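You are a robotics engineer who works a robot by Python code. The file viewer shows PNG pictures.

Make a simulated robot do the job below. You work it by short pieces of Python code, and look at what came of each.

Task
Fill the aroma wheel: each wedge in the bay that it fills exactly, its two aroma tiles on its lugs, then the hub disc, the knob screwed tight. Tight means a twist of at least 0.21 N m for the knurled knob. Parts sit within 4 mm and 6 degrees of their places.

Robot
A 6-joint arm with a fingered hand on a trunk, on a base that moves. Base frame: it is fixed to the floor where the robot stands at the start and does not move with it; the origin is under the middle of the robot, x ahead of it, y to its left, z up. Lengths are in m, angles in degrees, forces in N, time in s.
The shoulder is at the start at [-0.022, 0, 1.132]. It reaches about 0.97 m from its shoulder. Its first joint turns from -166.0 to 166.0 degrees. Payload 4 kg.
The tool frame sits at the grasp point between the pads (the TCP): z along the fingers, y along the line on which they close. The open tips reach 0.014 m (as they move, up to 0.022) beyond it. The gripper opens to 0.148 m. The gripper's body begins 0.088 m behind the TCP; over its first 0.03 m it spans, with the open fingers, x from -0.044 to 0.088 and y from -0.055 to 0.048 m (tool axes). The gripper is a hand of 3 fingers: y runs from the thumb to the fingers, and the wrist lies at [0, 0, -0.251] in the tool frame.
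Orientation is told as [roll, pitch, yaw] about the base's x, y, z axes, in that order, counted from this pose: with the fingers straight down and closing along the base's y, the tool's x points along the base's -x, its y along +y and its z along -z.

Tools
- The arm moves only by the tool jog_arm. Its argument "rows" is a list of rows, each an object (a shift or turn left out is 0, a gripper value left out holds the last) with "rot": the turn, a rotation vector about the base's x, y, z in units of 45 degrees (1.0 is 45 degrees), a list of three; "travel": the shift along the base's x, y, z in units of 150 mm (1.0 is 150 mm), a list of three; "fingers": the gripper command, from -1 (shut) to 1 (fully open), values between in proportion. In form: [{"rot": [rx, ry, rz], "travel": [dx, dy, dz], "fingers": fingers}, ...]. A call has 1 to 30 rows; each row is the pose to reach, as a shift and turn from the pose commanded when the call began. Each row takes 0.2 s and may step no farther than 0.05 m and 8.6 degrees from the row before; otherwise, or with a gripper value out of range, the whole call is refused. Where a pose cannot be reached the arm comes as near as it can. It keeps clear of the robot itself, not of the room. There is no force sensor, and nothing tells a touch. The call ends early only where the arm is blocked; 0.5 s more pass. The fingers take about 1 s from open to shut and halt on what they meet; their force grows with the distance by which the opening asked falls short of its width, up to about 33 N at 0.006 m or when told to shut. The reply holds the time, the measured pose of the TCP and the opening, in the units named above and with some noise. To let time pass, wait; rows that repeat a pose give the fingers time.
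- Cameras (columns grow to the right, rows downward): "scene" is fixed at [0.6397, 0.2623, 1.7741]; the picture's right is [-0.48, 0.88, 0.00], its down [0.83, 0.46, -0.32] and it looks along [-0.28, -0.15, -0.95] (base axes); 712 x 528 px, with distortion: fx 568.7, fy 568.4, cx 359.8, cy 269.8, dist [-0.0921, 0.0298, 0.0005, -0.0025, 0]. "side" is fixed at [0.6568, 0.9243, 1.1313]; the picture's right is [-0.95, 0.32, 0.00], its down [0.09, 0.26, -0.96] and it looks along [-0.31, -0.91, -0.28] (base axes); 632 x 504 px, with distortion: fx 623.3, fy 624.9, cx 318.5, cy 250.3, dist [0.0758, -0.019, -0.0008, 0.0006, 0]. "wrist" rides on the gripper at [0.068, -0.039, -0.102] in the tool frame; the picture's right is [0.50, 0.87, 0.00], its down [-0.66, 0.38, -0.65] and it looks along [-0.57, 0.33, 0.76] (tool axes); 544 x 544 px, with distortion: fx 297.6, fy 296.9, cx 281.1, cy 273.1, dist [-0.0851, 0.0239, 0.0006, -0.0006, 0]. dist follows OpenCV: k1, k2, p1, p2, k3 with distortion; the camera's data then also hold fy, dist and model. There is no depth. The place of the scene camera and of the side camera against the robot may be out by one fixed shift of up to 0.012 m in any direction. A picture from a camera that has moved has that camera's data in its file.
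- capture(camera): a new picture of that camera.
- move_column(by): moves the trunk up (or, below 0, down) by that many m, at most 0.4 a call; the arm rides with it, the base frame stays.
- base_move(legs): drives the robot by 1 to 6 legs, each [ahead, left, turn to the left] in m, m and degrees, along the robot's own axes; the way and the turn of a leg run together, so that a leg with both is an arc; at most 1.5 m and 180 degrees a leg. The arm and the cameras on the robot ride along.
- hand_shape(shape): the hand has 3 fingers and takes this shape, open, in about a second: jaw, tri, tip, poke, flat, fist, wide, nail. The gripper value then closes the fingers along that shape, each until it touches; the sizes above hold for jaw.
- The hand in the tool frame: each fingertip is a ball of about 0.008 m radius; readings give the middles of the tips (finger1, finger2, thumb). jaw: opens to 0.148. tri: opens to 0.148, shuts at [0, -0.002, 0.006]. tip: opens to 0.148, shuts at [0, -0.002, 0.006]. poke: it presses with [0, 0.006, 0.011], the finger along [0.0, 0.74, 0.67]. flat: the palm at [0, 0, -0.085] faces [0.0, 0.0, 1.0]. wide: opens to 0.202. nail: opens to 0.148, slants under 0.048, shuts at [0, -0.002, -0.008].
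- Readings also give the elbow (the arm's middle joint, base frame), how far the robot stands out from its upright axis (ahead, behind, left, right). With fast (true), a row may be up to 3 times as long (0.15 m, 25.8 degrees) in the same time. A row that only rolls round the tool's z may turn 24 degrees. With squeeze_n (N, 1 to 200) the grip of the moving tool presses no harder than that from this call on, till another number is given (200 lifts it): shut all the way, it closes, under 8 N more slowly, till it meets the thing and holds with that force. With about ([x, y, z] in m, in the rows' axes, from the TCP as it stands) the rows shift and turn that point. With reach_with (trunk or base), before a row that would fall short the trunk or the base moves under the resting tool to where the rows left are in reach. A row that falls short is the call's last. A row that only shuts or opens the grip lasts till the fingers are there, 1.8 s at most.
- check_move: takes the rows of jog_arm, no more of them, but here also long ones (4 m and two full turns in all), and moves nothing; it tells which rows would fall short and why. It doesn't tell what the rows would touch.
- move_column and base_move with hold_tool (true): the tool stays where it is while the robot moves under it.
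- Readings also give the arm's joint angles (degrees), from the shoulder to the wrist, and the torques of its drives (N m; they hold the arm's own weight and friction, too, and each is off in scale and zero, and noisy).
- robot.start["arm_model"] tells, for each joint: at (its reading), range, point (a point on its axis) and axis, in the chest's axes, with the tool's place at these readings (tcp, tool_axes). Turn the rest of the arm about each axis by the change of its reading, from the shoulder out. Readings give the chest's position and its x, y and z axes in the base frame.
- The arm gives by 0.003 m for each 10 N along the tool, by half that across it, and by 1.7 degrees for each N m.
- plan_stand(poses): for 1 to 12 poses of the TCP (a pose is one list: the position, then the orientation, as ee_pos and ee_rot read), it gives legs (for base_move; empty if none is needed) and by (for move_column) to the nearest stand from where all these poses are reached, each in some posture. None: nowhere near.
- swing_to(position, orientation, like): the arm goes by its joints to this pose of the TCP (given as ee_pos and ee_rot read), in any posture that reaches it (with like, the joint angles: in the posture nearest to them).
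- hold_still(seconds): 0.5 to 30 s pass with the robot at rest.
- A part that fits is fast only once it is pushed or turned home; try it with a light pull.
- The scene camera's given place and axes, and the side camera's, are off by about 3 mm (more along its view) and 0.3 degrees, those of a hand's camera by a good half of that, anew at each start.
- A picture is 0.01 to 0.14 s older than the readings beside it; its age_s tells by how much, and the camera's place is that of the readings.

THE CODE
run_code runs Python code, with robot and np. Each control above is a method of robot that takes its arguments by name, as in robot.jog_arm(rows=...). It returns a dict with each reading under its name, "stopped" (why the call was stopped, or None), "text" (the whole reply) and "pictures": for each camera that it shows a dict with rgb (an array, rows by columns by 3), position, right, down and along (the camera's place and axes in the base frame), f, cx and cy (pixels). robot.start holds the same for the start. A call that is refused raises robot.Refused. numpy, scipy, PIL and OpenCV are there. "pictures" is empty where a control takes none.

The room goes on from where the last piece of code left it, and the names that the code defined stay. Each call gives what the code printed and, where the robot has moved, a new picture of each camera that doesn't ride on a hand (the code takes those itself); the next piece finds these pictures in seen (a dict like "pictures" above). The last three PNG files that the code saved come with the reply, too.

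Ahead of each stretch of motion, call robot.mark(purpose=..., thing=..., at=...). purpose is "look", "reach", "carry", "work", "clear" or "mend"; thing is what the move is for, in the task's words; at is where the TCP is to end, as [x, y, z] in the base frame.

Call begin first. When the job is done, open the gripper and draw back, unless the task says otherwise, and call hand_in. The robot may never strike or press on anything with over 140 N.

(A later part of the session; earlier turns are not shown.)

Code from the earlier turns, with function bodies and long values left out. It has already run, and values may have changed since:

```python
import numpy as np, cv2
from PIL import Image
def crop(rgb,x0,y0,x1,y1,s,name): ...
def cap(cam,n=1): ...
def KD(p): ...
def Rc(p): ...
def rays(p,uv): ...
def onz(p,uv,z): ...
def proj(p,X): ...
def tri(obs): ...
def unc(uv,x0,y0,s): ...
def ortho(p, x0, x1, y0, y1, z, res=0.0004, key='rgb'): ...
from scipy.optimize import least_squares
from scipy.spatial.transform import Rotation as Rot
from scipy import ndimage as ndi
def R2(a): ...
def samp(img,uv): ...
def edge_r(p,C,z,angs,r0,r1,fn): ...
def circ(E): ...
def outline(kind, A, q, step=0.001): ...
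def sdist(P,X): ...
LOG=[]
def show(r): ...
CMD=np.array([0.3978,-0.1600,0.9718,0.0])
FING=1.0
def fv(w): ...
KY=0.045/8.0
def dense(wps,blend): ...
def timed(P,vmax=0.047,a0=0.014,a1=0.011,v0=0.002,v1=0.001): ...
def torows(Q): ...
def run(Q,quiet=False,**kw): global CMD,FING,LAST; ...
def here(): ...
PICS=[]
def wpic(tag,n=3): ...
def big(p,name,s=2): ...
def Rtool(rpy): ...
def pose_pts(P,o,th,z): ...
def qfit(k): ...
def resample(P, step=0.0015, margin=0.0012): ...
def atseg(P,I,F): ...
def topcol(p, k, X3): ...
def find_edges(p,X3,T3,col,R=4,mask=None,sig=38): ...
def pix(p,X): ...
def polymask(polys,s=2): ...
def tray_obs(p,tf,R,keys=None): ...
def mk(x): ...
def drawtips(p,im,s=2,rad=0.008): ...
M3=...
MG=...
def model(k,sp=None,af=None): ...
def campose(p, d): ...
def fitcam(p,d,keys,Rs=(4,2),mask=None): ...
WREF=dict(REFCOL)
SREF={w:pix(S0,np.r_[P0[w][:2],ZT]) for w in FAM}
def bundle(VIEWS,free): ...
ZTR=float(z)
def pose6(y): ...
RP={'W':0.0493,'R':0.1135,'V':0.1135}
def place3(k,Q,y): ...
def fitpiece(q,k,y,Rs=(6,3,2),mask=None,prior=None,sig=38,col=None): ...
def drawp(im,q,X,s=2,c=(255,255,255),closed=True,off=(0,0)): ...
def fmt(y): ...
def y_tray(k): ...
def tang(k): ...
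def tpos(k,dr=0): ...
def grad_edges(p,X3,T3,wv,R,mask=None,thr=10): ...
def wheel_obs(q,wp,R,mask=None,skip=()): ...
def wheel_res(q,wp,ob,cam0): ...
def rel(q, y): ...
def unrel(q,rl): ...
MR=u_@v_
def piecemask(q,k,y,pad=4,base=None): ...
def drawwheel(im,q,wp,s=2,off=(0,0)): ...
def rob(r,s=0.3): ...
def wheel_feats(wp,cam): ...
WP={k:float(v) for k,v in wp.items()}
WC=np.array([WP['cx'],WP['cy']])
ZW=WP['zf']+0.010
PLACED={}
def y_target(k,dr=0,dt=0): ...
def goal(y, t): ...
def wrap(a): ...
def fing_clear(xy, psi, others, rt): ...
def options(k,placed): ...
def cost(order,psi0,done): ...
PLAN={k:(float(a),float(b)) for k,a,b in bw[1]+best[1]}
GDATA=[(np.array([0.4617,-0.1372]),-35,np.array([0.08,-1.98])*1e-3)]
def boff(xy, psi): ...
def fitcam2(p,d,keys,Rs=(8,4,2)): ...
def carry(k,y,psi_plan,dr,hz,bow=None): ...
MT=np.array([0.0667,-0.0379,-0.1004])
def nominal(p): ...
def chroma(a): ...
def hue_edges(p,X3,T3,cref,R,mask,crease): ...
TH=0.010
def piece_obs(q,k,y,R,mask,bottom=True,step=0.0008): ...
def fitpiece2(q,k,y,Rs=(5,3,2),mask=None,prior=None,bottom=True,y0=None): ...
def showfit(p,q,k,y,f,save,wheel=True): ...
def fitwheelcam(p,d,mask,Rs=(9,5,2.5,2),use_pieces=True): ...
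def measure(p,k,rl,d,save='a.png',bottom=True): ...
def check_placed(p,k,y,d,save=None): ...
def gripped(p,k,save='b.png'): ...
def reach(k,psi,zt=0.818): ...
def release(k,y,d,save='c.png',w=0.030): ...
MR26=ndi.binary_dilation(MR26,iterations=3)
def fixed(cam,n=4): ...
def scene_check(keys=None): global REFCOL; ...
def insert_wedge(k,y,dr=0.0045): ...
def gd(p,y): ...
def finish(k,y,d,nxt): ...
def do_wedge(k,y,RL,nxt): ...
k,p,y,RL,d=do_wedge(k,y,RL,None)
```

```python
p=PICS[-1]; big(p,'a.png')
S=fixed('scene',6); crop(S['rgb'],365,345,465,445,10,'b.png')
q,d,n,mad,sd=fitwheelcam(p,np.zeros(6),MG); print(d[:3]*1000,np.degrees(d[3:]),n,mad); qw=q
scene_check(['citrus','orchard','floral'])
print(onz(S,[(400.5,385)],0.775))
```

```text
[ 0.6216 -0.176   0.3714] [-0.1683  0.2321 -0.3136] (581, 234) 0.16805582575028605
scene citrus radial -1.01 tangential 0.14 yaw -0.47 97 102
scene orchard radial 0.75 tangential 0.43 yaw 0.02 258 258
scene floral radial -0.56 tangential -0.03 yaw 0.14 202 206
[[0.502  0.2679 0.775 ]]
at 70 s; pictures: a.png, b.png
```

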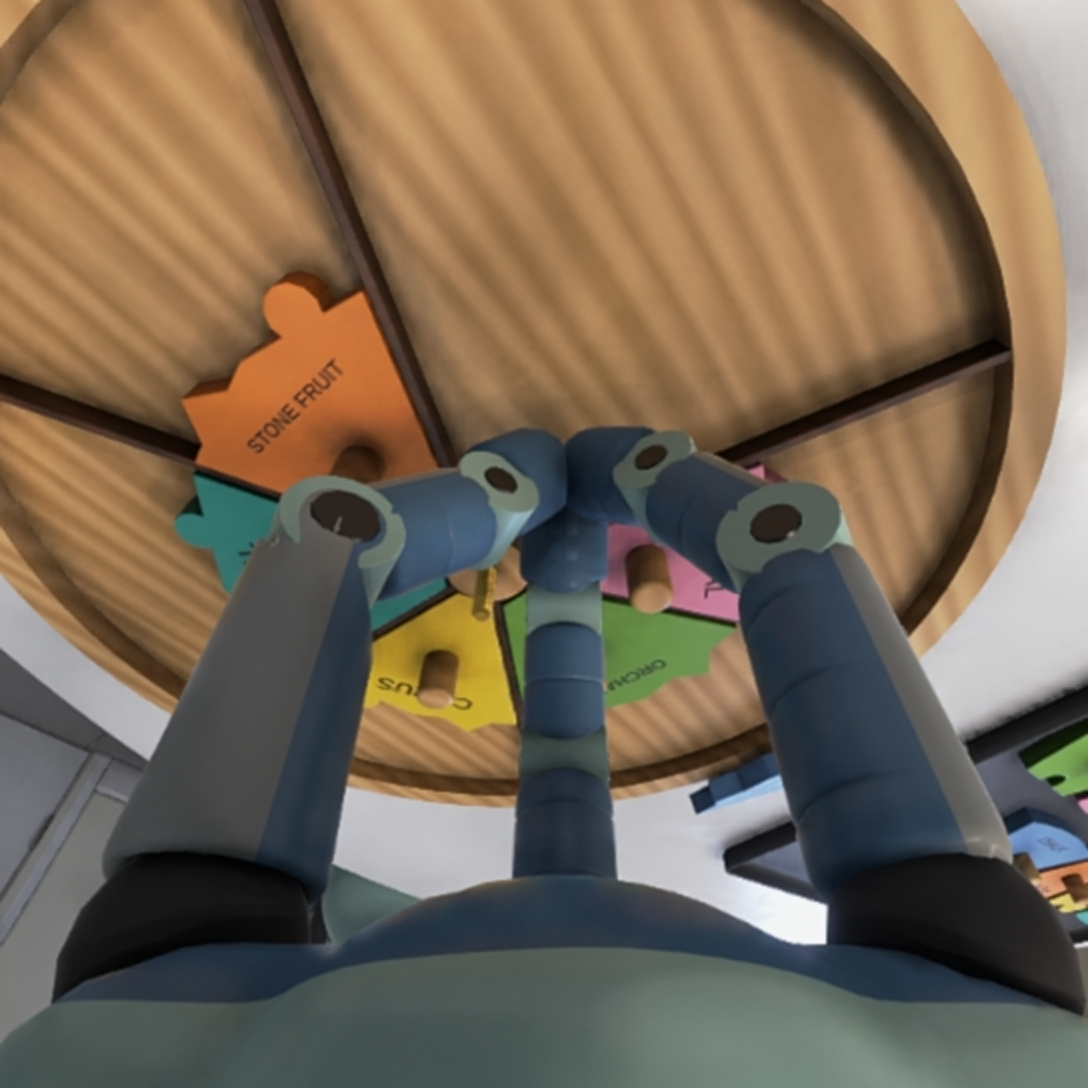

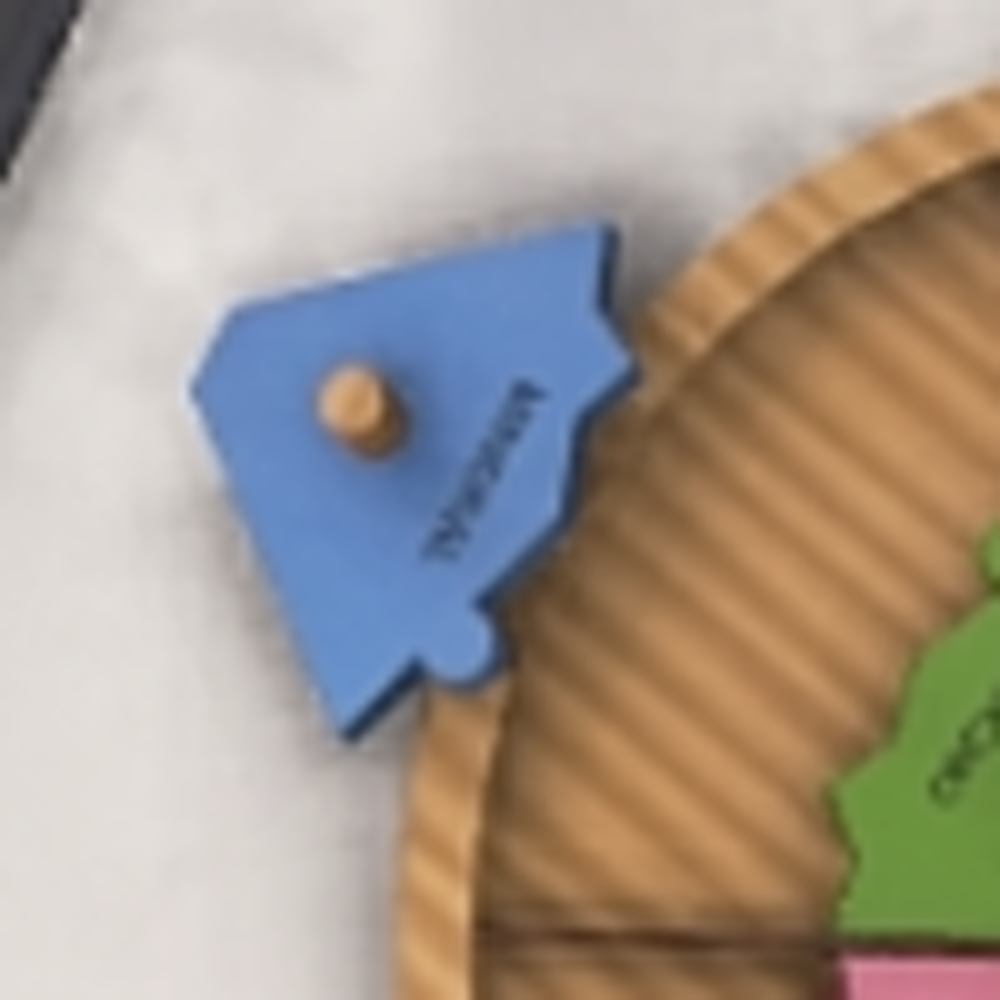

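```python
TILT=np.zeros(2); WGT=np.array([1,1,1,KY,0,KY,KY])
def v7(w): w=np.array(w,float); return np.r_[w,np.zeros(7-len(w))]
def here(): return np.r_[CMD,FING,TILT]
def Rw(q): return (Rot.from_rotvec(np.radians([q[5],q[6],0]))*Rot.from_rotvec([0,0,np.radians(q[3])]))
def dense(wps,blend):
    W=[v7(w) for w in wps]; pts=[W[0]]; ln=lambda v:np.linalg.norm(v*WGT)
    def seg(a,b):
        n=max(2,int(ln(b-a)/0.0005)); return [a+(b-a)*t for t in np.linspace(0,1,n)[1:]]
    cur=W[0]
    for i in range(1,len(W)-1):
        bl=blend[i-1] if hasattr(blend,'__len__') else (blend,blend)
        a,b,c=W[i-1],W[i],W[i+1]
        s=b+(a-b)*min(bl[0]/ln(b-a),1 if i==1 else 0.5); e=b+(c-b)*min(bl[1]/ln(c-b),1 if i==len(W)-2 else 0.5)
        pts+=seg(cur,s); pts+=[(1-t)**2*s+2*t*(1-t)*b+t*t*e for t in np.linspace(0,1,200)[1:]]; cur=e
    pts+=seg(cur,W[-1]); P=np.array(pts)
    return P[np.r_[True,np.linalg.norm(np.diff(P,axis=0)*WGT,axis=1)>1e-9]]
def timed(P,vmax=0.047,a0=0.014,a1=0.011,v0=0.002,v1=0.001):
    d=np.diff(P,axis=0); dp=np.linalg.norm(d[:,:3],axis=1); dy=np.linalg.norm(d[:,[3,5,6]],axis=1)*KY; ds=np.hypot(dp,dy)
    s=np.r_[0,np.cumsum(ds)]; sm=(s[1:]+s[:-1])/2
    v=np.minimum(vmax*ds/np.maximum(dp,1e-12),8.3*KY*ds/np.maximum(dy,1e-12))
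    v=np.minimum(v,np.minimum(np.sqrt(v0**2+2*a0*sm),np.sqrt(v1**2+2*a1*(s[-1]-sm))))
    t=np.r_[0,np.cumsum(ds/v)]; n=max(1,int(np.ceil(t[-1]-0.15)))
    while True:
        ts=np.linspace(0,t[-1],n+1); Q=np.c_[[np.interp(ts,t,P[:,j]) for j in range(7)]].T
        ang=max(np.degrees((Rw(b)*Rw(a).inv()).magnitude()) for a,b in zip(Q[:-1],Q[1:]))
        if np.linalg.norm(np.diff(Q[:,:3],axis=0),axis=1).max()<0.0495 and ang<8.5: return Q[1:]
        n+=1
def torows(Q):
    rows=[]; h=here()
    for q in Q:
        q=v7(q); rv=np.degrees((Rw(q)*Rw(h).inv()).as_rotvec()); dy=q[3]-h[3]
        if abs(dy)>90 and rv[2]*dy<0: n=np.linalg.norm(rv); rv=rv/n*(n-360)
        rows.append({'travel':[float(x) for x in (q[:3]-h[:3])/0.15],'rot':[float(x) for x in rv/45],'fingers':float(np.clip(q[4],-1,1))})
    return rows
def run(Q,quiet=False,**kw):
    global CMD,FING,LAST,TILT
    Q=np.array([v7(q) for q in Q]); assert len(Q)<=30,len(Q)
    r=robot.jog_arm(rows=torows(Q),**kw)
    CMD=Q[-1,:4].copy(); FING=Q[-1,4]; TILT=Q[-1,5:].copy(); LAST=r; r['cmd']=here(); LOG.append({k:v for k,v in r.items() if k!='pictures'})
    if not quiet: print('rows',len(Q),'t',r['time'],'cmd',here(),'err mm',np.round((np.array(r['ee_pos'])-CMD[:3])*1000,1),'rot',r['ee_rot'],'w',r['grip_width'],'stop',r['stopped'])
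    if r['stopped']: print(r['text']); raise RuntimeError('stopped')
    return r
def wpic(tag,n=3):
    p=cap('wrist',n); p['tag']=tag; p['cmd']=here(); p['read']={k:v for k,v in LAST.items() if k!='pictures'}; PICS.append(p); return p
def nominal(p):
    c=v7(p['cmd']); Rt=Rw(c).as_matrix()@np.diag([-1,1,-1.]); q=dict(p); b=p.setdefault('b',np.r_[boff(c[:2],c[3]),0])
    q['position']=c[:3]+b+Rt@MT; q['right'],q['down'],q['along']=MR@Rt.T; return q
def okrows(Q):
    c=robot.check_move(rows=torows(Q))['text']; assert c.startswith('every'),c
k='mineral'
pts2=np.array([(228,316),(190,385),(340,735),(412,655),(474,603),(560,512),(575,412),(626,362),(598,315),(602,222)])
P=model(k); idx=[len(P)-1,0,1,2,12,13,14,15,16,17]
print(len(P)); print(np.round(P[idx]*1000,1))
U=np.r_[unc(pts2,365,345,10),[unc((351,403),365,345,10)]]
L=np.r_[np.c_[P[idx]-[RP['W'],0],np.zeros(len(idx))],[[0,0,0.0168]]]
def f(y): return (proj(S,L@pose6(y).T+y[:3])-U).ravel()
r=least_squares(lambda y:np.r_[f(y),(y[2]-0.762)/0.003],[0.502,0.275,0.762,1.55,0.38,0],x_scale=[1e-3]*3+[.02]*3); y=r.x; print(fmt(y),np.round(r.fun,2))
def phys(y):
    n=pose6(y)[:,2]; b=y[:3]-n*TH; a=np.radians(np.arange(230,310,0.5)); rim=np.c_[WC[0]+WP['ro']*np.cos(a),WC[1]+WP['ro']*np.sin(a),np.full(len(a),WP['zf']+WP['ht'])]
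    tip=(np.c_[P[[0,-1]]-[RP['W'],0],[-TH,-TH]]@pose6(y).T+y[:3])[:,2]
    return ((rim-b)@n).max(),tip
print(phys(y))
REFCOL=SREF
for it in range(3):
    L2,E,nv=piece_obs(S,k,y,1.5,None,bottom=False)
    r=least_squares(lambda y:np.r_[rob(((proj(S,L2@pose6(y).T+y[:3])-E)*nv).sum(1)),f(y)[-2:]*2,phys(y)[0]/0.0002,np.diff(phys(y)[1])/0.0003,(phys(y)[1].mean()-0.739)/0.002],y,x_scale=[1e-3]*3+[.02]*3); y=r.x
    print(fmt(y),phys(y),len(L2),np.median(np.abs(r.fun)))
REFCOL=WREF; YM=y.copy()
im=cv2.resize(p['rgb'][340:440,320:420],None,fx=8,fy=8,interpolation=cv2.INTER_CUBIC); X=place3(k,P,y); drawp(im,qw,X,8,off=(320,340)); drawp(im,qw,X-pose6(y)[:,2]*TH,8,c=(255,0,0),off=(320,340)); Image.fromarray(im).save('a.png')
```

```text
19
[[ 14.4   8.4]
 [ 14.4  -8.4]
 [ 70.2 -51.2]
 [ 76.4 -32.9]
 [ 80.6 -20.4]
 [ 87.5   0. ]
 [ 81.7  17.2]
 [ 86.9  29.5]
 [ 75.3  36.1]
 [ 70.2  51.2]]
xyz [502.65 271.92 761.63] yaw 89.78 tilt [21.96 -1.57] [ 0.18 -0.47 -0.42  0.76 -0.24  0.07  0.5   0.18 -0.25 -0.05 -0.06  0.29  0.03  0.28  0.71  0.29 -0.56 -0.81  0.39 -0.03 -0.28 -0.52 -0.12]
(np.float64(-0.0018698512306300121), array([0.7395, 0.7391]))
xyz [502.13 271.57 760.12] yaw 89.43 tilt [20.48  0.35] (np.float64(-7.745835985409791e-06), array([0.7385, 0.7386])) 211 0.11276879480386742
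xyz [502.11 271.58 760.11] yaw 89.42 tilt [20.51  0.3 ] (np.float64(-7.426569977387487e-06), array([0.7384, 0.7386])) 214 0.11925844781537094
xyz [502.11 271.58 760.1 ] yaw 89.40 tilt [20.53  0.3 ] (np.float64(-7.782315603979514e-06), array([0.7384, 0.7386])) 214 0.11579523680773876
at 70 s; pictures: a.png
```

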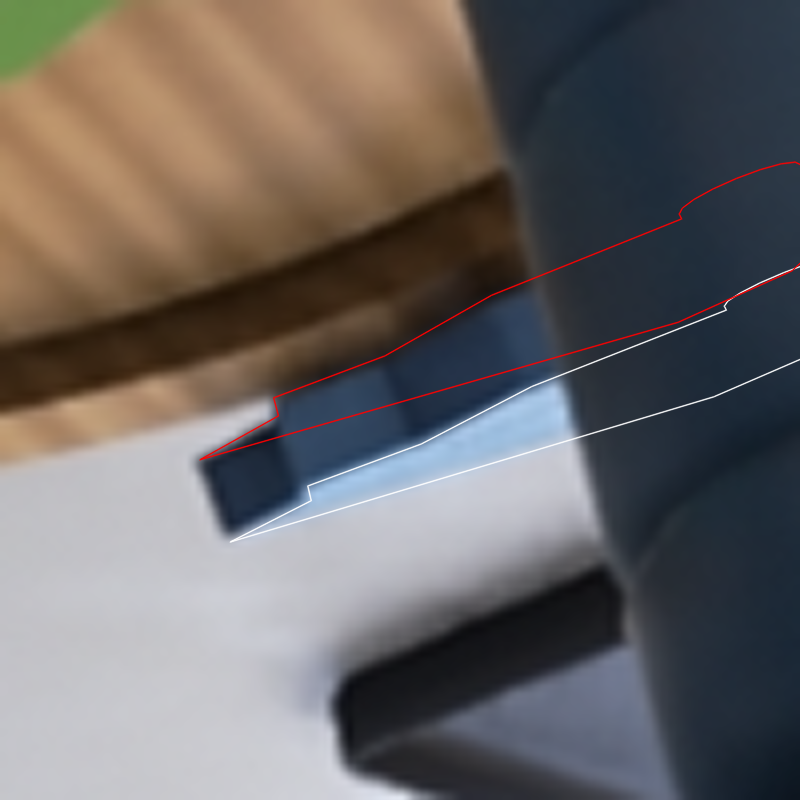

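```python
ZG=0.7694; HG=ZG-ZTR
n=pose6(YM)[:,2]; psi=np.degrees(YM[3])-185.2; tl=np.degrees(YM[4:6])
g=YM[:3]+n*HG-np.r_[boff(YM[:2],psi),0]; w=fv(0.038); h=here()
pre=g+n*0.022; top=g+n*0.050
Q=timed(dense([h,[h[0],h[1],0.826,h[3],w,0,0],np.r_[top,psi,w,tl],np.r_[pre,psi,w,tl]],[(0.022,0.05),(0.05,0.022)])); Q[:,4]=w
print(Q); okrows(Q)
robot.mark(purpose='mend',thing='mineral wedge',at=[float(v) for v in g])
r=run(Q); print(r['fingertips'],r['joint angles'])
p=wpic('mend hover'); qn=nominal(p)
M36=ndi.binary_dilation(M3|MR26,iterations=1)
f=fitpiece2(qn,k,YM,Rs=(8,4,2,2),mask=M36,prior=[0.003,0.003,0.002,0.05,0.02,0.02]); print(fmt(f['y']),f['inl'],f['n'],f['mad'],'delta',(f['y']-YM)[:3]*1000)
showfit(p,qn,k,f['y'],f,'a.png')
D=fixed('side'); im=cv2.resize(D['rgb'][330:440,200:330],None,fx=8,fy=8,interpolation=cv2.INTER_CUBIC); drawp(im,D,place3(k,model(k),YM),8,off=(200,330)); Image.fromarray(im).save('b.png')
```

```text
[[   0.5536    0.4784    0.8023 -166.6705   -0.4865    0.        0.    ]
 [   0.5524    0.4731    0.8197 -165.0442   -0.4865    0.471     0.0068]
 [   0.5486    0.4565    0.8257 -159.9316   -0.4865    1.9517    0.0283]
 [   0.5434    0.4332    0.8255 -152.784    -0.4865    4.0218    0.0583]
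 [   0.5377    0.408     0.8252 -145.0299   -0.4865    6.2675    0.0909]
 [   0.5319    0.3828    0.825  -137.2757   -0.4865    8.5132    0.1234]
 [   0.5262    0.3575    0.8247 -129.5216   -0.4865   10.7589    0.156 ]
 [   0.5205    0.3323    0.8244 -121.7674   -0.4865   13.0047    0.1885]
 [   0.5148    0.3071    0.8242 -114.0132   -0.4865   15.2504    0.2211]
 [   0.5095    0.2839    0.8239 -106.8764   -0.4865   17.3173    0.251 ]
 [   0.5054    0.2658    0.8233 -101.2657   -0.4865   18.9423    0.2746]
 [   0.5024    0.2549    0.817   -97.2007   -0.4865   20.1196    0.2916]
 [   0.5013    0.2553    0.8035  -95.7965   -0.4865   20.5262    0.2975]
 [   0.5012    0.2576    0.7973  -95.7952   -0.4865   20.5266    0.2975]]
rows 14 t 73.0 cmd [  0.5012   0.2576   0.7973 -95.7952  -0.4865  20.5266   0.2975] err mm [-0.4 -0.6 -0. ] rot [-2.7, 20.1, -96.2] w 0.0374 stop None
[[0.0233, 0.0132, 0.0069], [-0.0237, 0.0136, 0.0056], [-0.0006, -0.026, 0.0057]] [-7.7, 41.5, 0.0, 114.0, 53.1, 24.3, -36.9]
xyz [502.96 272.18 759.45] yaw 89.40 tilt [22.41 -0.7 ] 260 269 0.10906287244691656 delta [ 0.8572  0.6072 -0.6493]
at 73 s; pictures: scene, side, a.png, b.png
```

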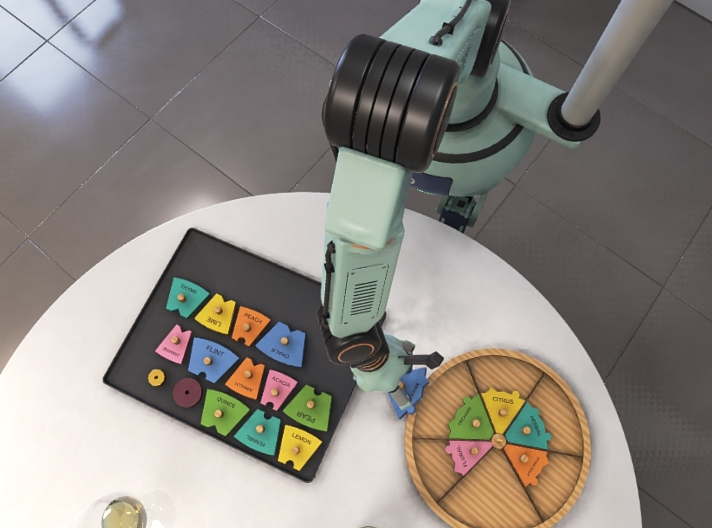

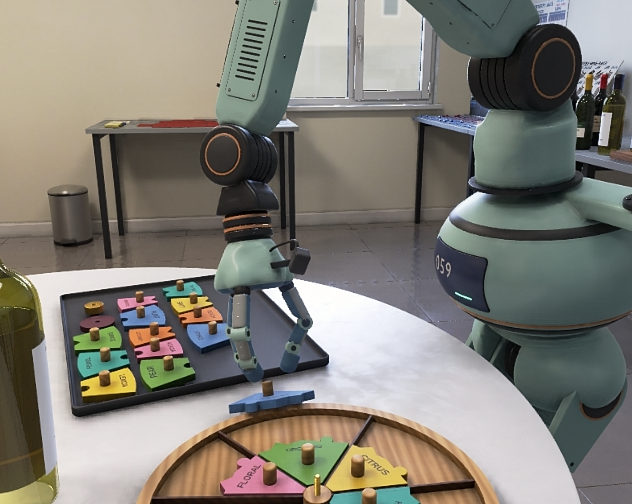

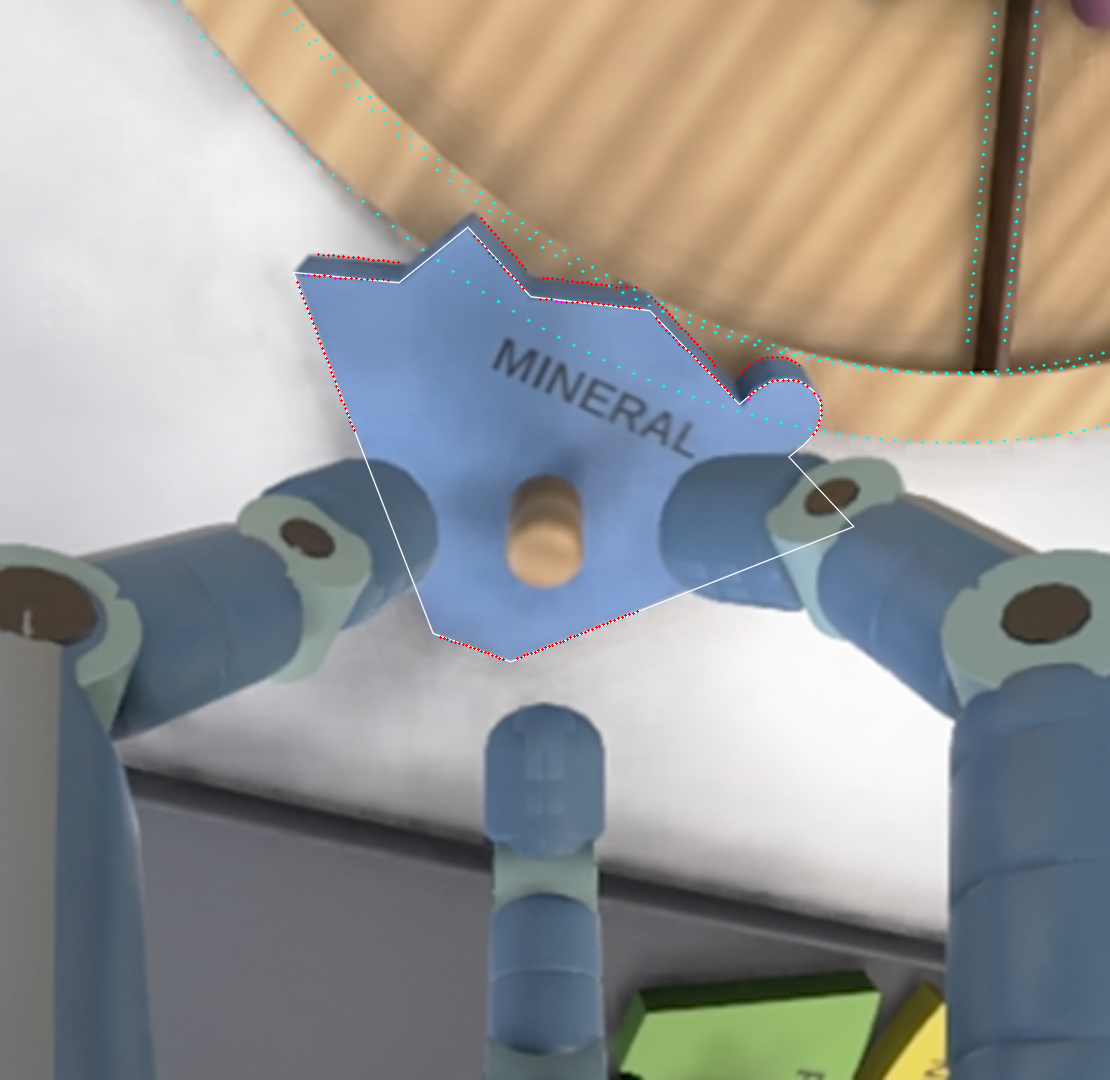

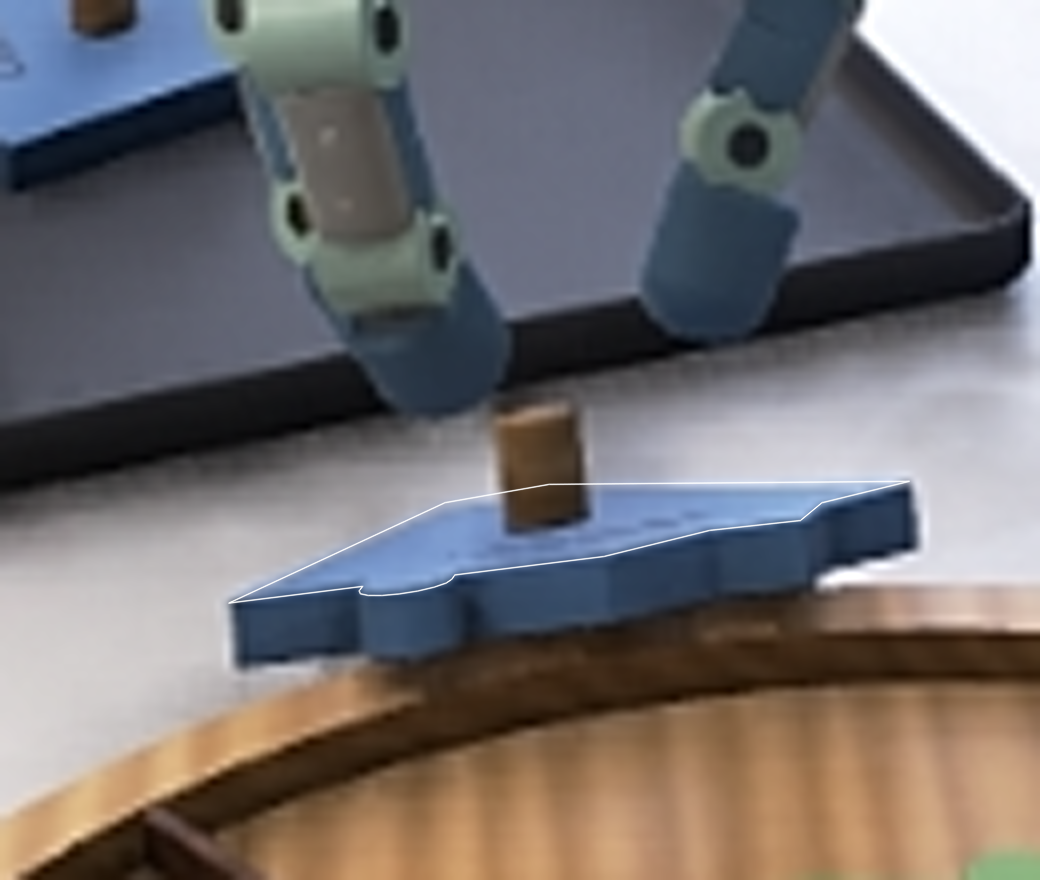

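```python
g2=g+np.array([0.0008,0.0005,-0.0004])
Q=timed(dense([here(),np.r_[g2,psi,w,tl+[0.4,0]]],0.01)); Q=np.r_[Q,[Q[-1]]]; Q[-1,4]=-1
r=run(Q,squeeze_n=14); print(r['fingertips'])
p=wpic('mend grip'); qn=nominal(p)
f=fitpiece2(qn,k,f['y'],Rs=(8,4,2,2),mask=MG,prior=[0.003,0.003,0.002,0.05,0.02,0.02]); y=f['y']; print(fmt(y),f['inl'],f['n'],f['mad'],'delta',(f['y']-YM)[:3]*1000)
RL=rel(qn,y); print(RL[1]*1000); showfit(p,qn,k,y,f,'a.png',False)
D=fixed('side'); im=cv2.resize(D['rgb'][330:440,200:330],None,fx=8,fy=8,interpolation=cv2.INTER_CUBIC); drawp(im,D,place3(k,model(k),YM),8,off=(200,330)); Image.fromarray(im).save('b.png')
```

```text
rows 4 t 74.7 cmd [  0.5019   0.2659   0.7763 -95.7952  -1.      20.9266   0.2975] err mm [-0.8 -1.2  1.1] rot [-2.7, 20.8, -96.2] w 0.0215 stop None
[[0.017, 0.0098, 0.0064], [-0.0169, 0.0095, 0.0067], [-0.0005, -0.0181, 0.0062]]
xyz [502.55 272.09 759.55] yaw 89.47 tilt [22.18 -0.28] 223 246 0.14795272833654619 delta [ 0.4442  0.509  -0.5471]
[ -1.2282 -19.1463 139.6835]
at 75 s; pictures: scene, side, a.png, b.png
```

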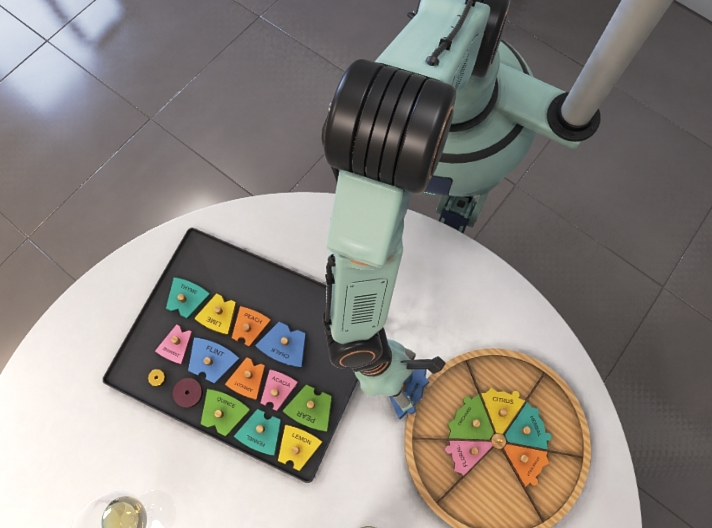

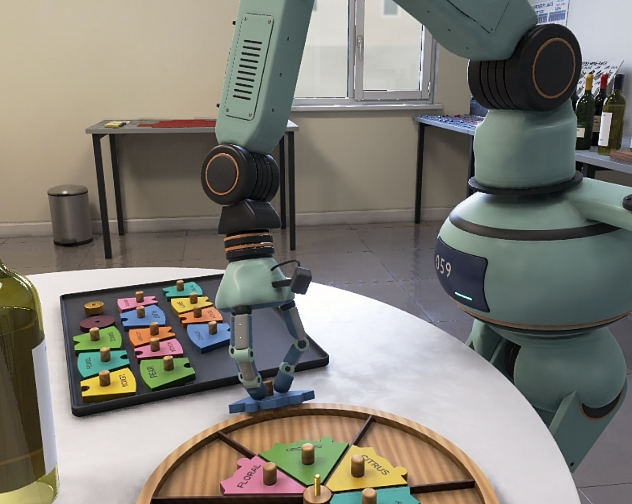

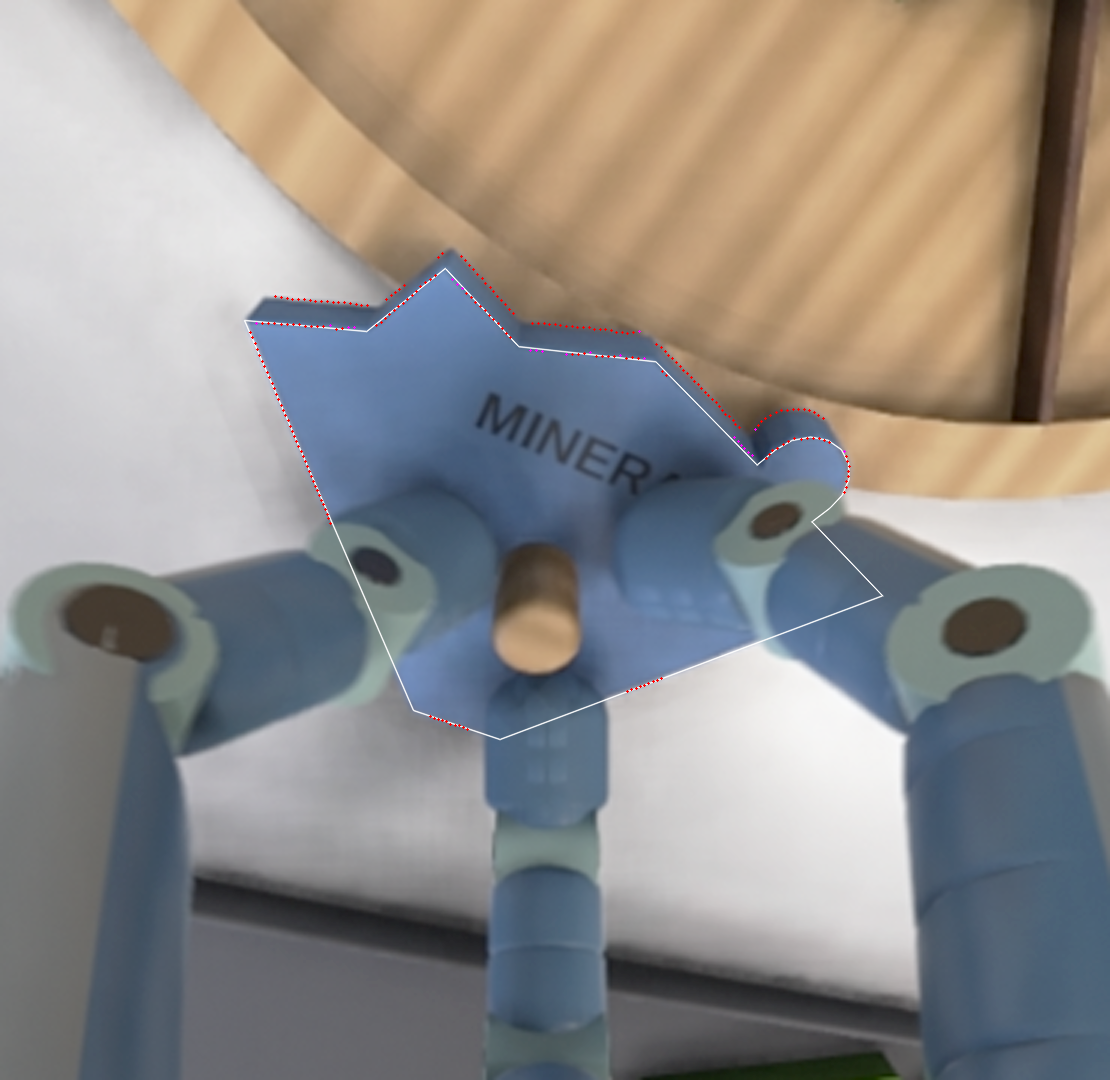

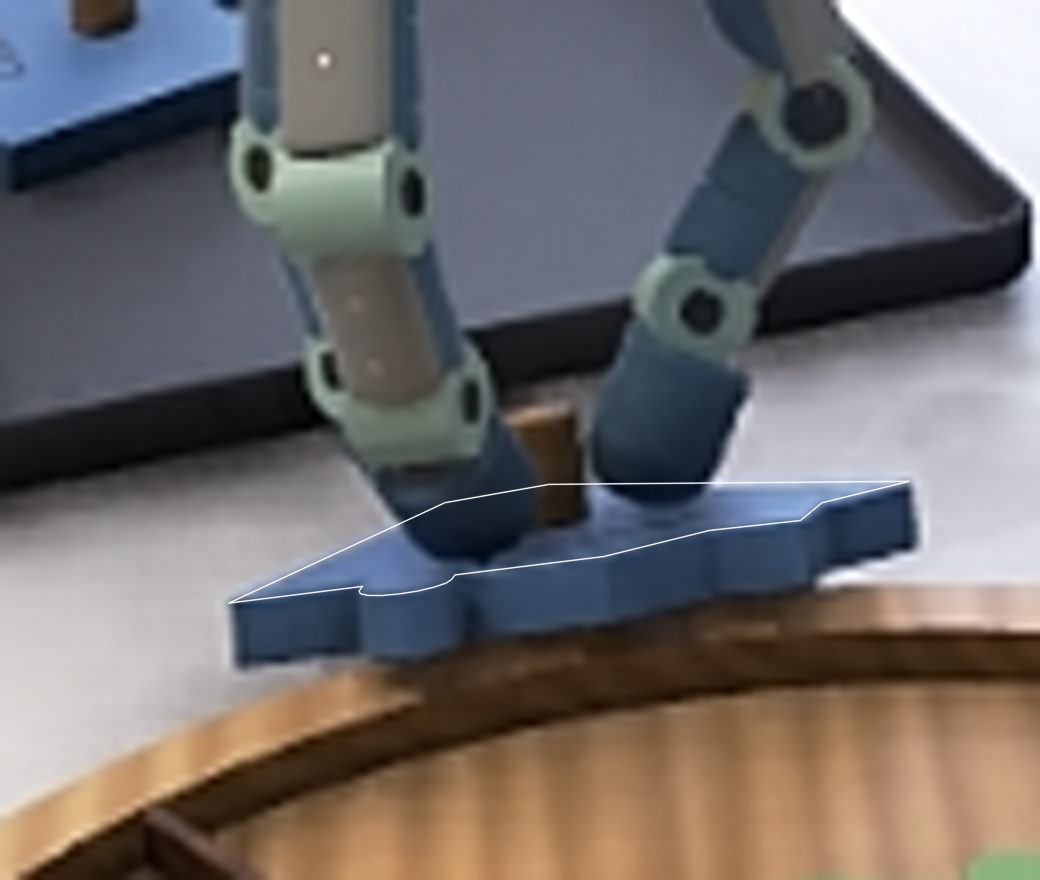

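```python
h=here(); G=h.copy(); G[:3]+=n*0.0012
r=run([G,G]); print(r['fingertips'])
p=wpic('mend grip2'); qn=nominal(p)
f=fitpiece2(qn,k,f['y'],Rs=(8,4,2,2),mask=MG,prior=[0.003,0.003,0.002,0.05,0.02,0.02]); y=f['y']; print(fmt(y),f['inl'],f['n'],f['mad'],'delta',(f['y']-YM)[:3]*1000)
RL=rel(qn,y); print(RL[1]*1000); showfit(p,qn,k,y,f,'a.png',False)
D=fixed('side'); im=cv2.resize(D['rgb'][330:440,200:330],None,fx=8,fy=8,interpolation=cv2.INTER_CUBIC); drawp(im,D,place3(k,model(k),YM),8,off=(200,330)); Image.fromarray(im).save('b.png')
```

```text
rows 2 t 75.7 cmd [  0.5019   0.2654   0.7774 -95.7952  -1.      20.9266   0.2975] err mm [-0.9 -0.  -1.1] rot [-2.7, 20.8, -96.2] w 0.0083 stop None
[[0.0107, 0.0066, 0.0058], [-0.0116, 0.0066, 0.005], [-0.0002, -0.0082, 0.0047]]
xyz [506.56 270.83 760.96] yaw 92.42 tilt [21.09  1.2 ] 269 283 0.14751806998937161 delta [ 4.4565 -0.7446  0.8619]
[  2.151  -17.0632 140.7208]
at 76 s; pictures: scene, side, a.png, b.png
```

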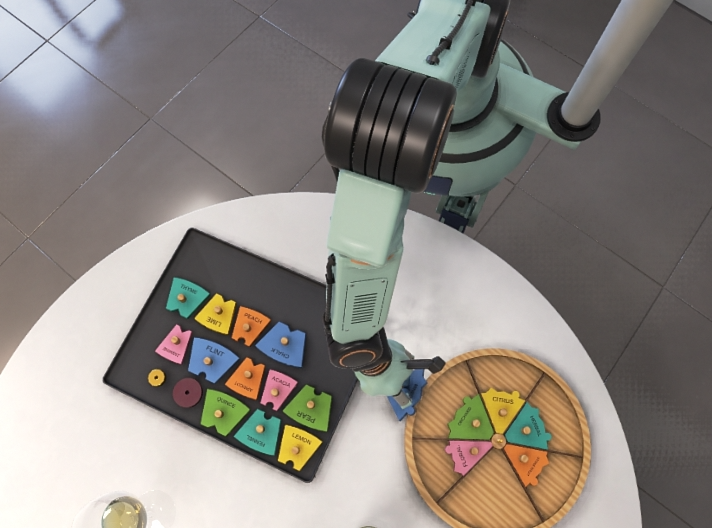

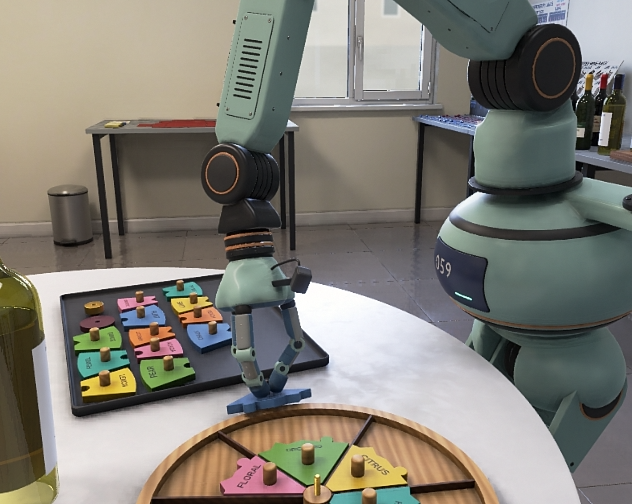

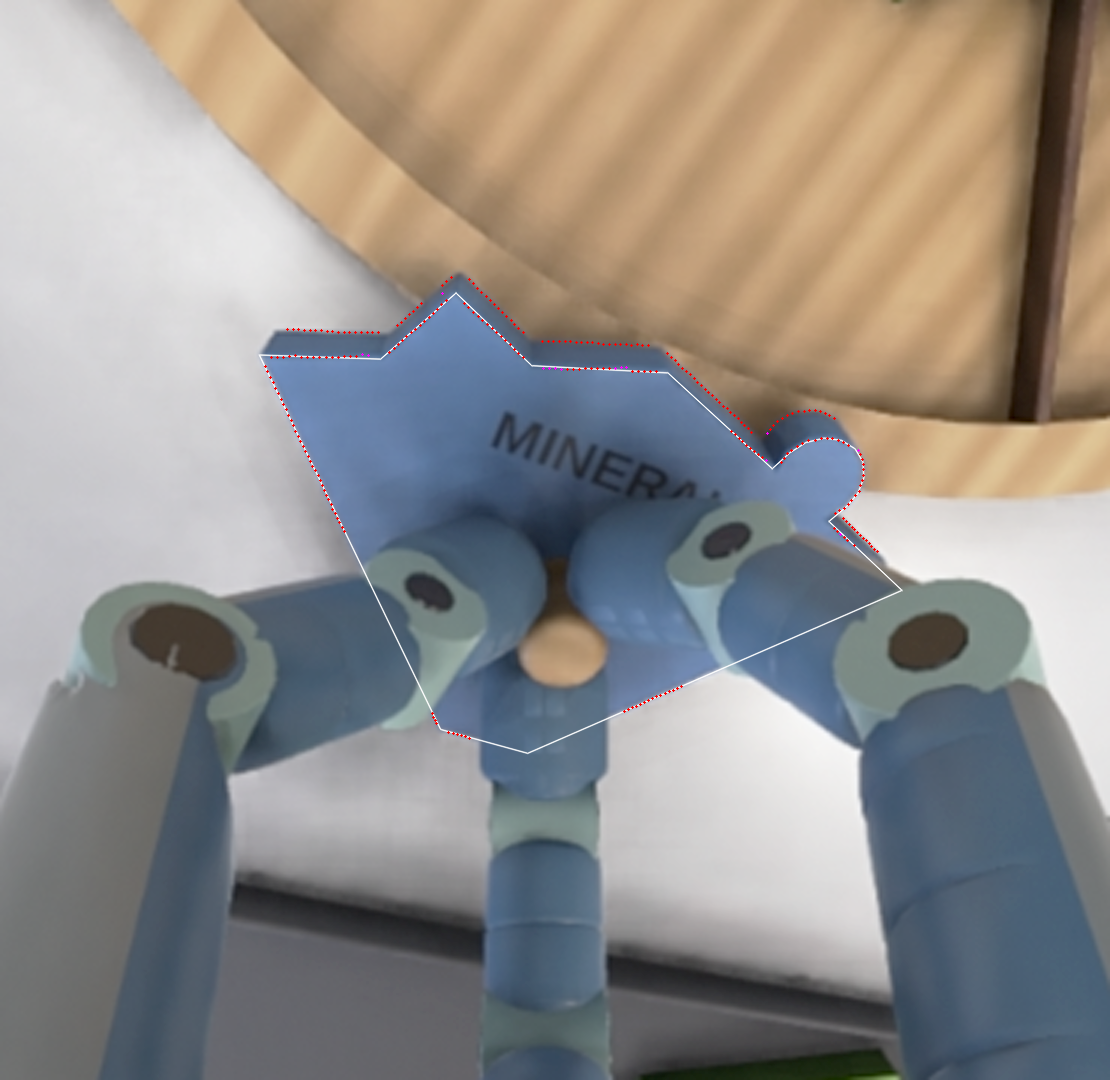

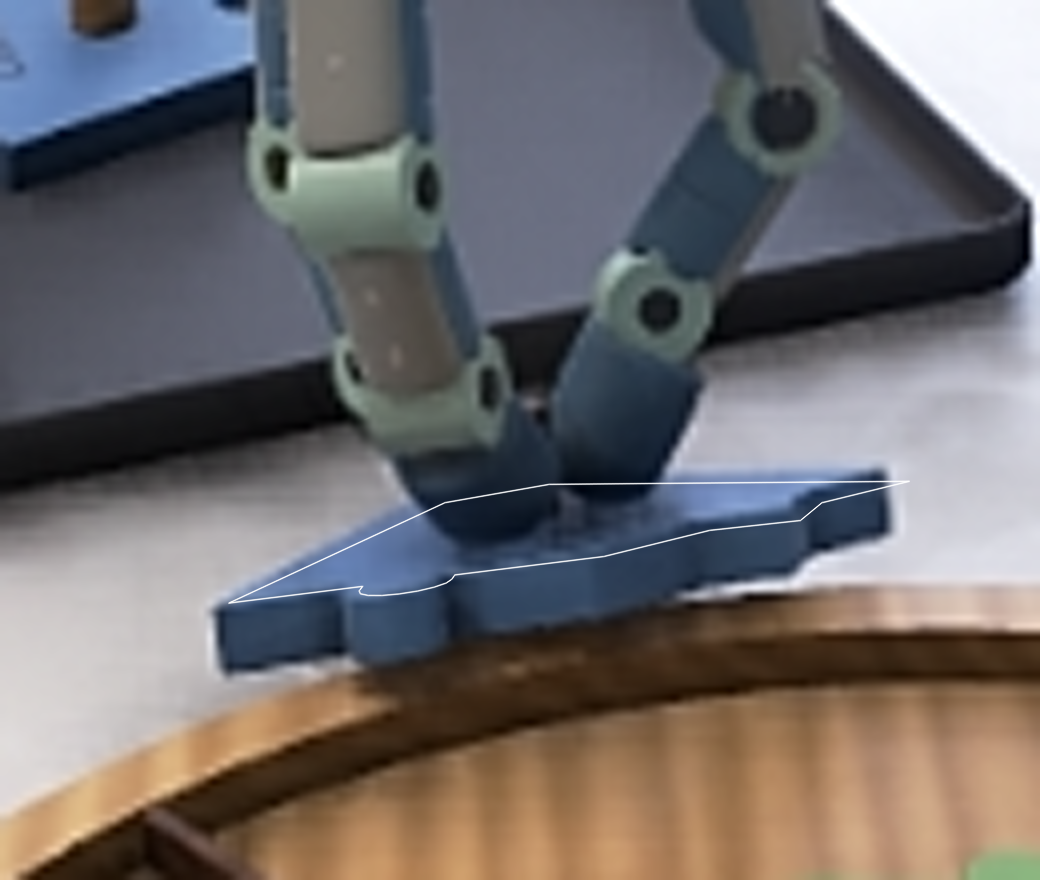

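```python
G=here(); G[4]=fv(0.030)
r=run([G]); print(r['fingertips'])
p=wpic('mend open'); qn=nominal(p)
f=fitpiece2(qn,k,f['y'],Rs=(8,4,2,2),mask=MR26,prior=[0.003,0.003,0.002,0.05,0.02,0.02]); y=f['y']; print(fmt(y),f['inl'],f['n'],f['mad'],'delta',(f['y']-YM)[:3]*1000)
RL=rel(qn,y); print(RL[1]*1000); showfit(p,qn,k,y,f,'a.png',False)
for pp in PICS:
    if pp['tag'].startswith(('grip','hover','mend','in')): print(pp['tag'],pp['read']['grip_width'],np.round(np.array(pp['read']['fingertips'])*1000,1).tolist())
```

```text
rows 1 t 76.7 cmd [  0.5019   0.2654   0.7774 -95.7952  -0.5946  20.9266   0.2975] err mm [-0.8 -0.  -1. ] rot [-2.7, 20.8, -96.2] w 0.0317 stop None
[[0.0198, 0.0119, 0.0058], [-0.0201, 0.0102, 0.0048], [0.0005, -0.0233, 0.0051]]
xyz [506.55 271.02 759.38] yaw 92.53 tilt [21.82  0.99] 227 253 0.15960904176385496 delta [ 4.4449 -0.5607 -0.7212]
[  1.9823 -17.8007 142.1236]
hover stone 0.031 [[10.7, 5.1, 2.0], [-10.9, 5.5, 2.1], [0.8, -21.1, 3.2]]
hover2 stone 0.0405 [[25.6, 14.1, 5.9], [-24.9, 14.6, 5.9], [0.5, -28.4, 6.4]]
grip stone 0.0073 [[9.7, 5.9, 5.7], [-9.3, 6.0, 6.1], [0.4, -12.5, 5.8]]
hover place stone 0.0075 [[10.3, 5.0, 6.2], [-9.3, 6.0, 6.1], [0.4, -12.5, 5.8]]
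in stone 0.0076 [[9.7, 6.2, 6.0], [-10.2, 5.0, 6.3], [0.4, -12.5, 5.8]]
grip citrus 0.0221 [[10.3, 6.2, 2.2], [-9.1, 6.3, 2.4], [-0.9, -13.4, 3.1]]
hover citrus 0.0205 [[9.9, 5.1, 1.6], [-10.1, 4.7, 1.9], [0.1, -14.1, 4.2]]
in citrus 0.0205 [[9.9, 5.1, 1.6], [-10.1, 4.7, 1.9], [0.1, -14.1, 4.2]]
grip orchard 0.0099 [[9.5, 4.8, 5.1], [-10.5, 6.3, 5.7], [-0.1, -12.6, 5.0]]
hover orchard 0.0104 [[9.5, 4.8, 5.1], [-9.6, 4.6, 5.0], [-0.3, -13.3, 5.5]]
in orchard 0.0104 [[9.5, 4.8, 5.1], [-9.6, 4.6, 5.0], [-0.3, -13.3, 5.5]]
grip floral 0.0107 [[10.5, 5.9, 4.8], [-10.0, 5.5, 5.0], [0.2, -12.2, 5.1]]
hover floral 0.0107 [[10.5, 5.9, 4.8], [-10.0, 5.5, 5.0], [0.2, -12.2, 5.1]]
in floral 0.0107 [[10.5, 5.9, 4.8], [-10.0, 5.5, 5.0], [0.2, -12.2, 5.1]]
grip herbal 0.0102 [[9.9, 5.5, 5.5], [-10.1, 6.2, 5.0], [0.2, -12.1, 5.0]]
hover herbal 0.0101 [[9.7, 4.3, 5.0], [-10.1, 6.2, 5.0], [0.2, -12.1, 5.0]]
in herbal 0.0101 [[9.7, 4.3, 5.0], [-10.1, 6.2, 5.0], [0.2, -12.1, 5.0]]
grip mineral 0.0112 [[9.3, 5.9, 3.9], [-10.2, 6.1, 4.9], [1.0, -11.7, 4.7]]
hover mineral 0.0 [[4.4, 3.1, 5.5], [-6.0, 2.9, 5.2], [0.5, -7.2, 5.4]]
mend hover 0.0374 [[23.3, 13.2, 6.9], [-23.7, 13.6, 5.6], [-0.6, -26.0, 5.7]]
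mend grip 0.0215 [[17.0, 9.8, 6.4], [-16.9, 9.5, 6.7], [-0.5, -18.1, 6.2]]
mend grip2 0.0083 [[10.7, 6.6, 5.8], [-11.6, 6.6, 5.0], [-0.2, -8.2, 4.7]]
mend open 0.0317 [[19.8, 11.9, 5.8], [-20.1, 10.2, 4.8], [0.5, -23.3, 5.1]]
at 77 s; pictures: scene, side, a.png
```

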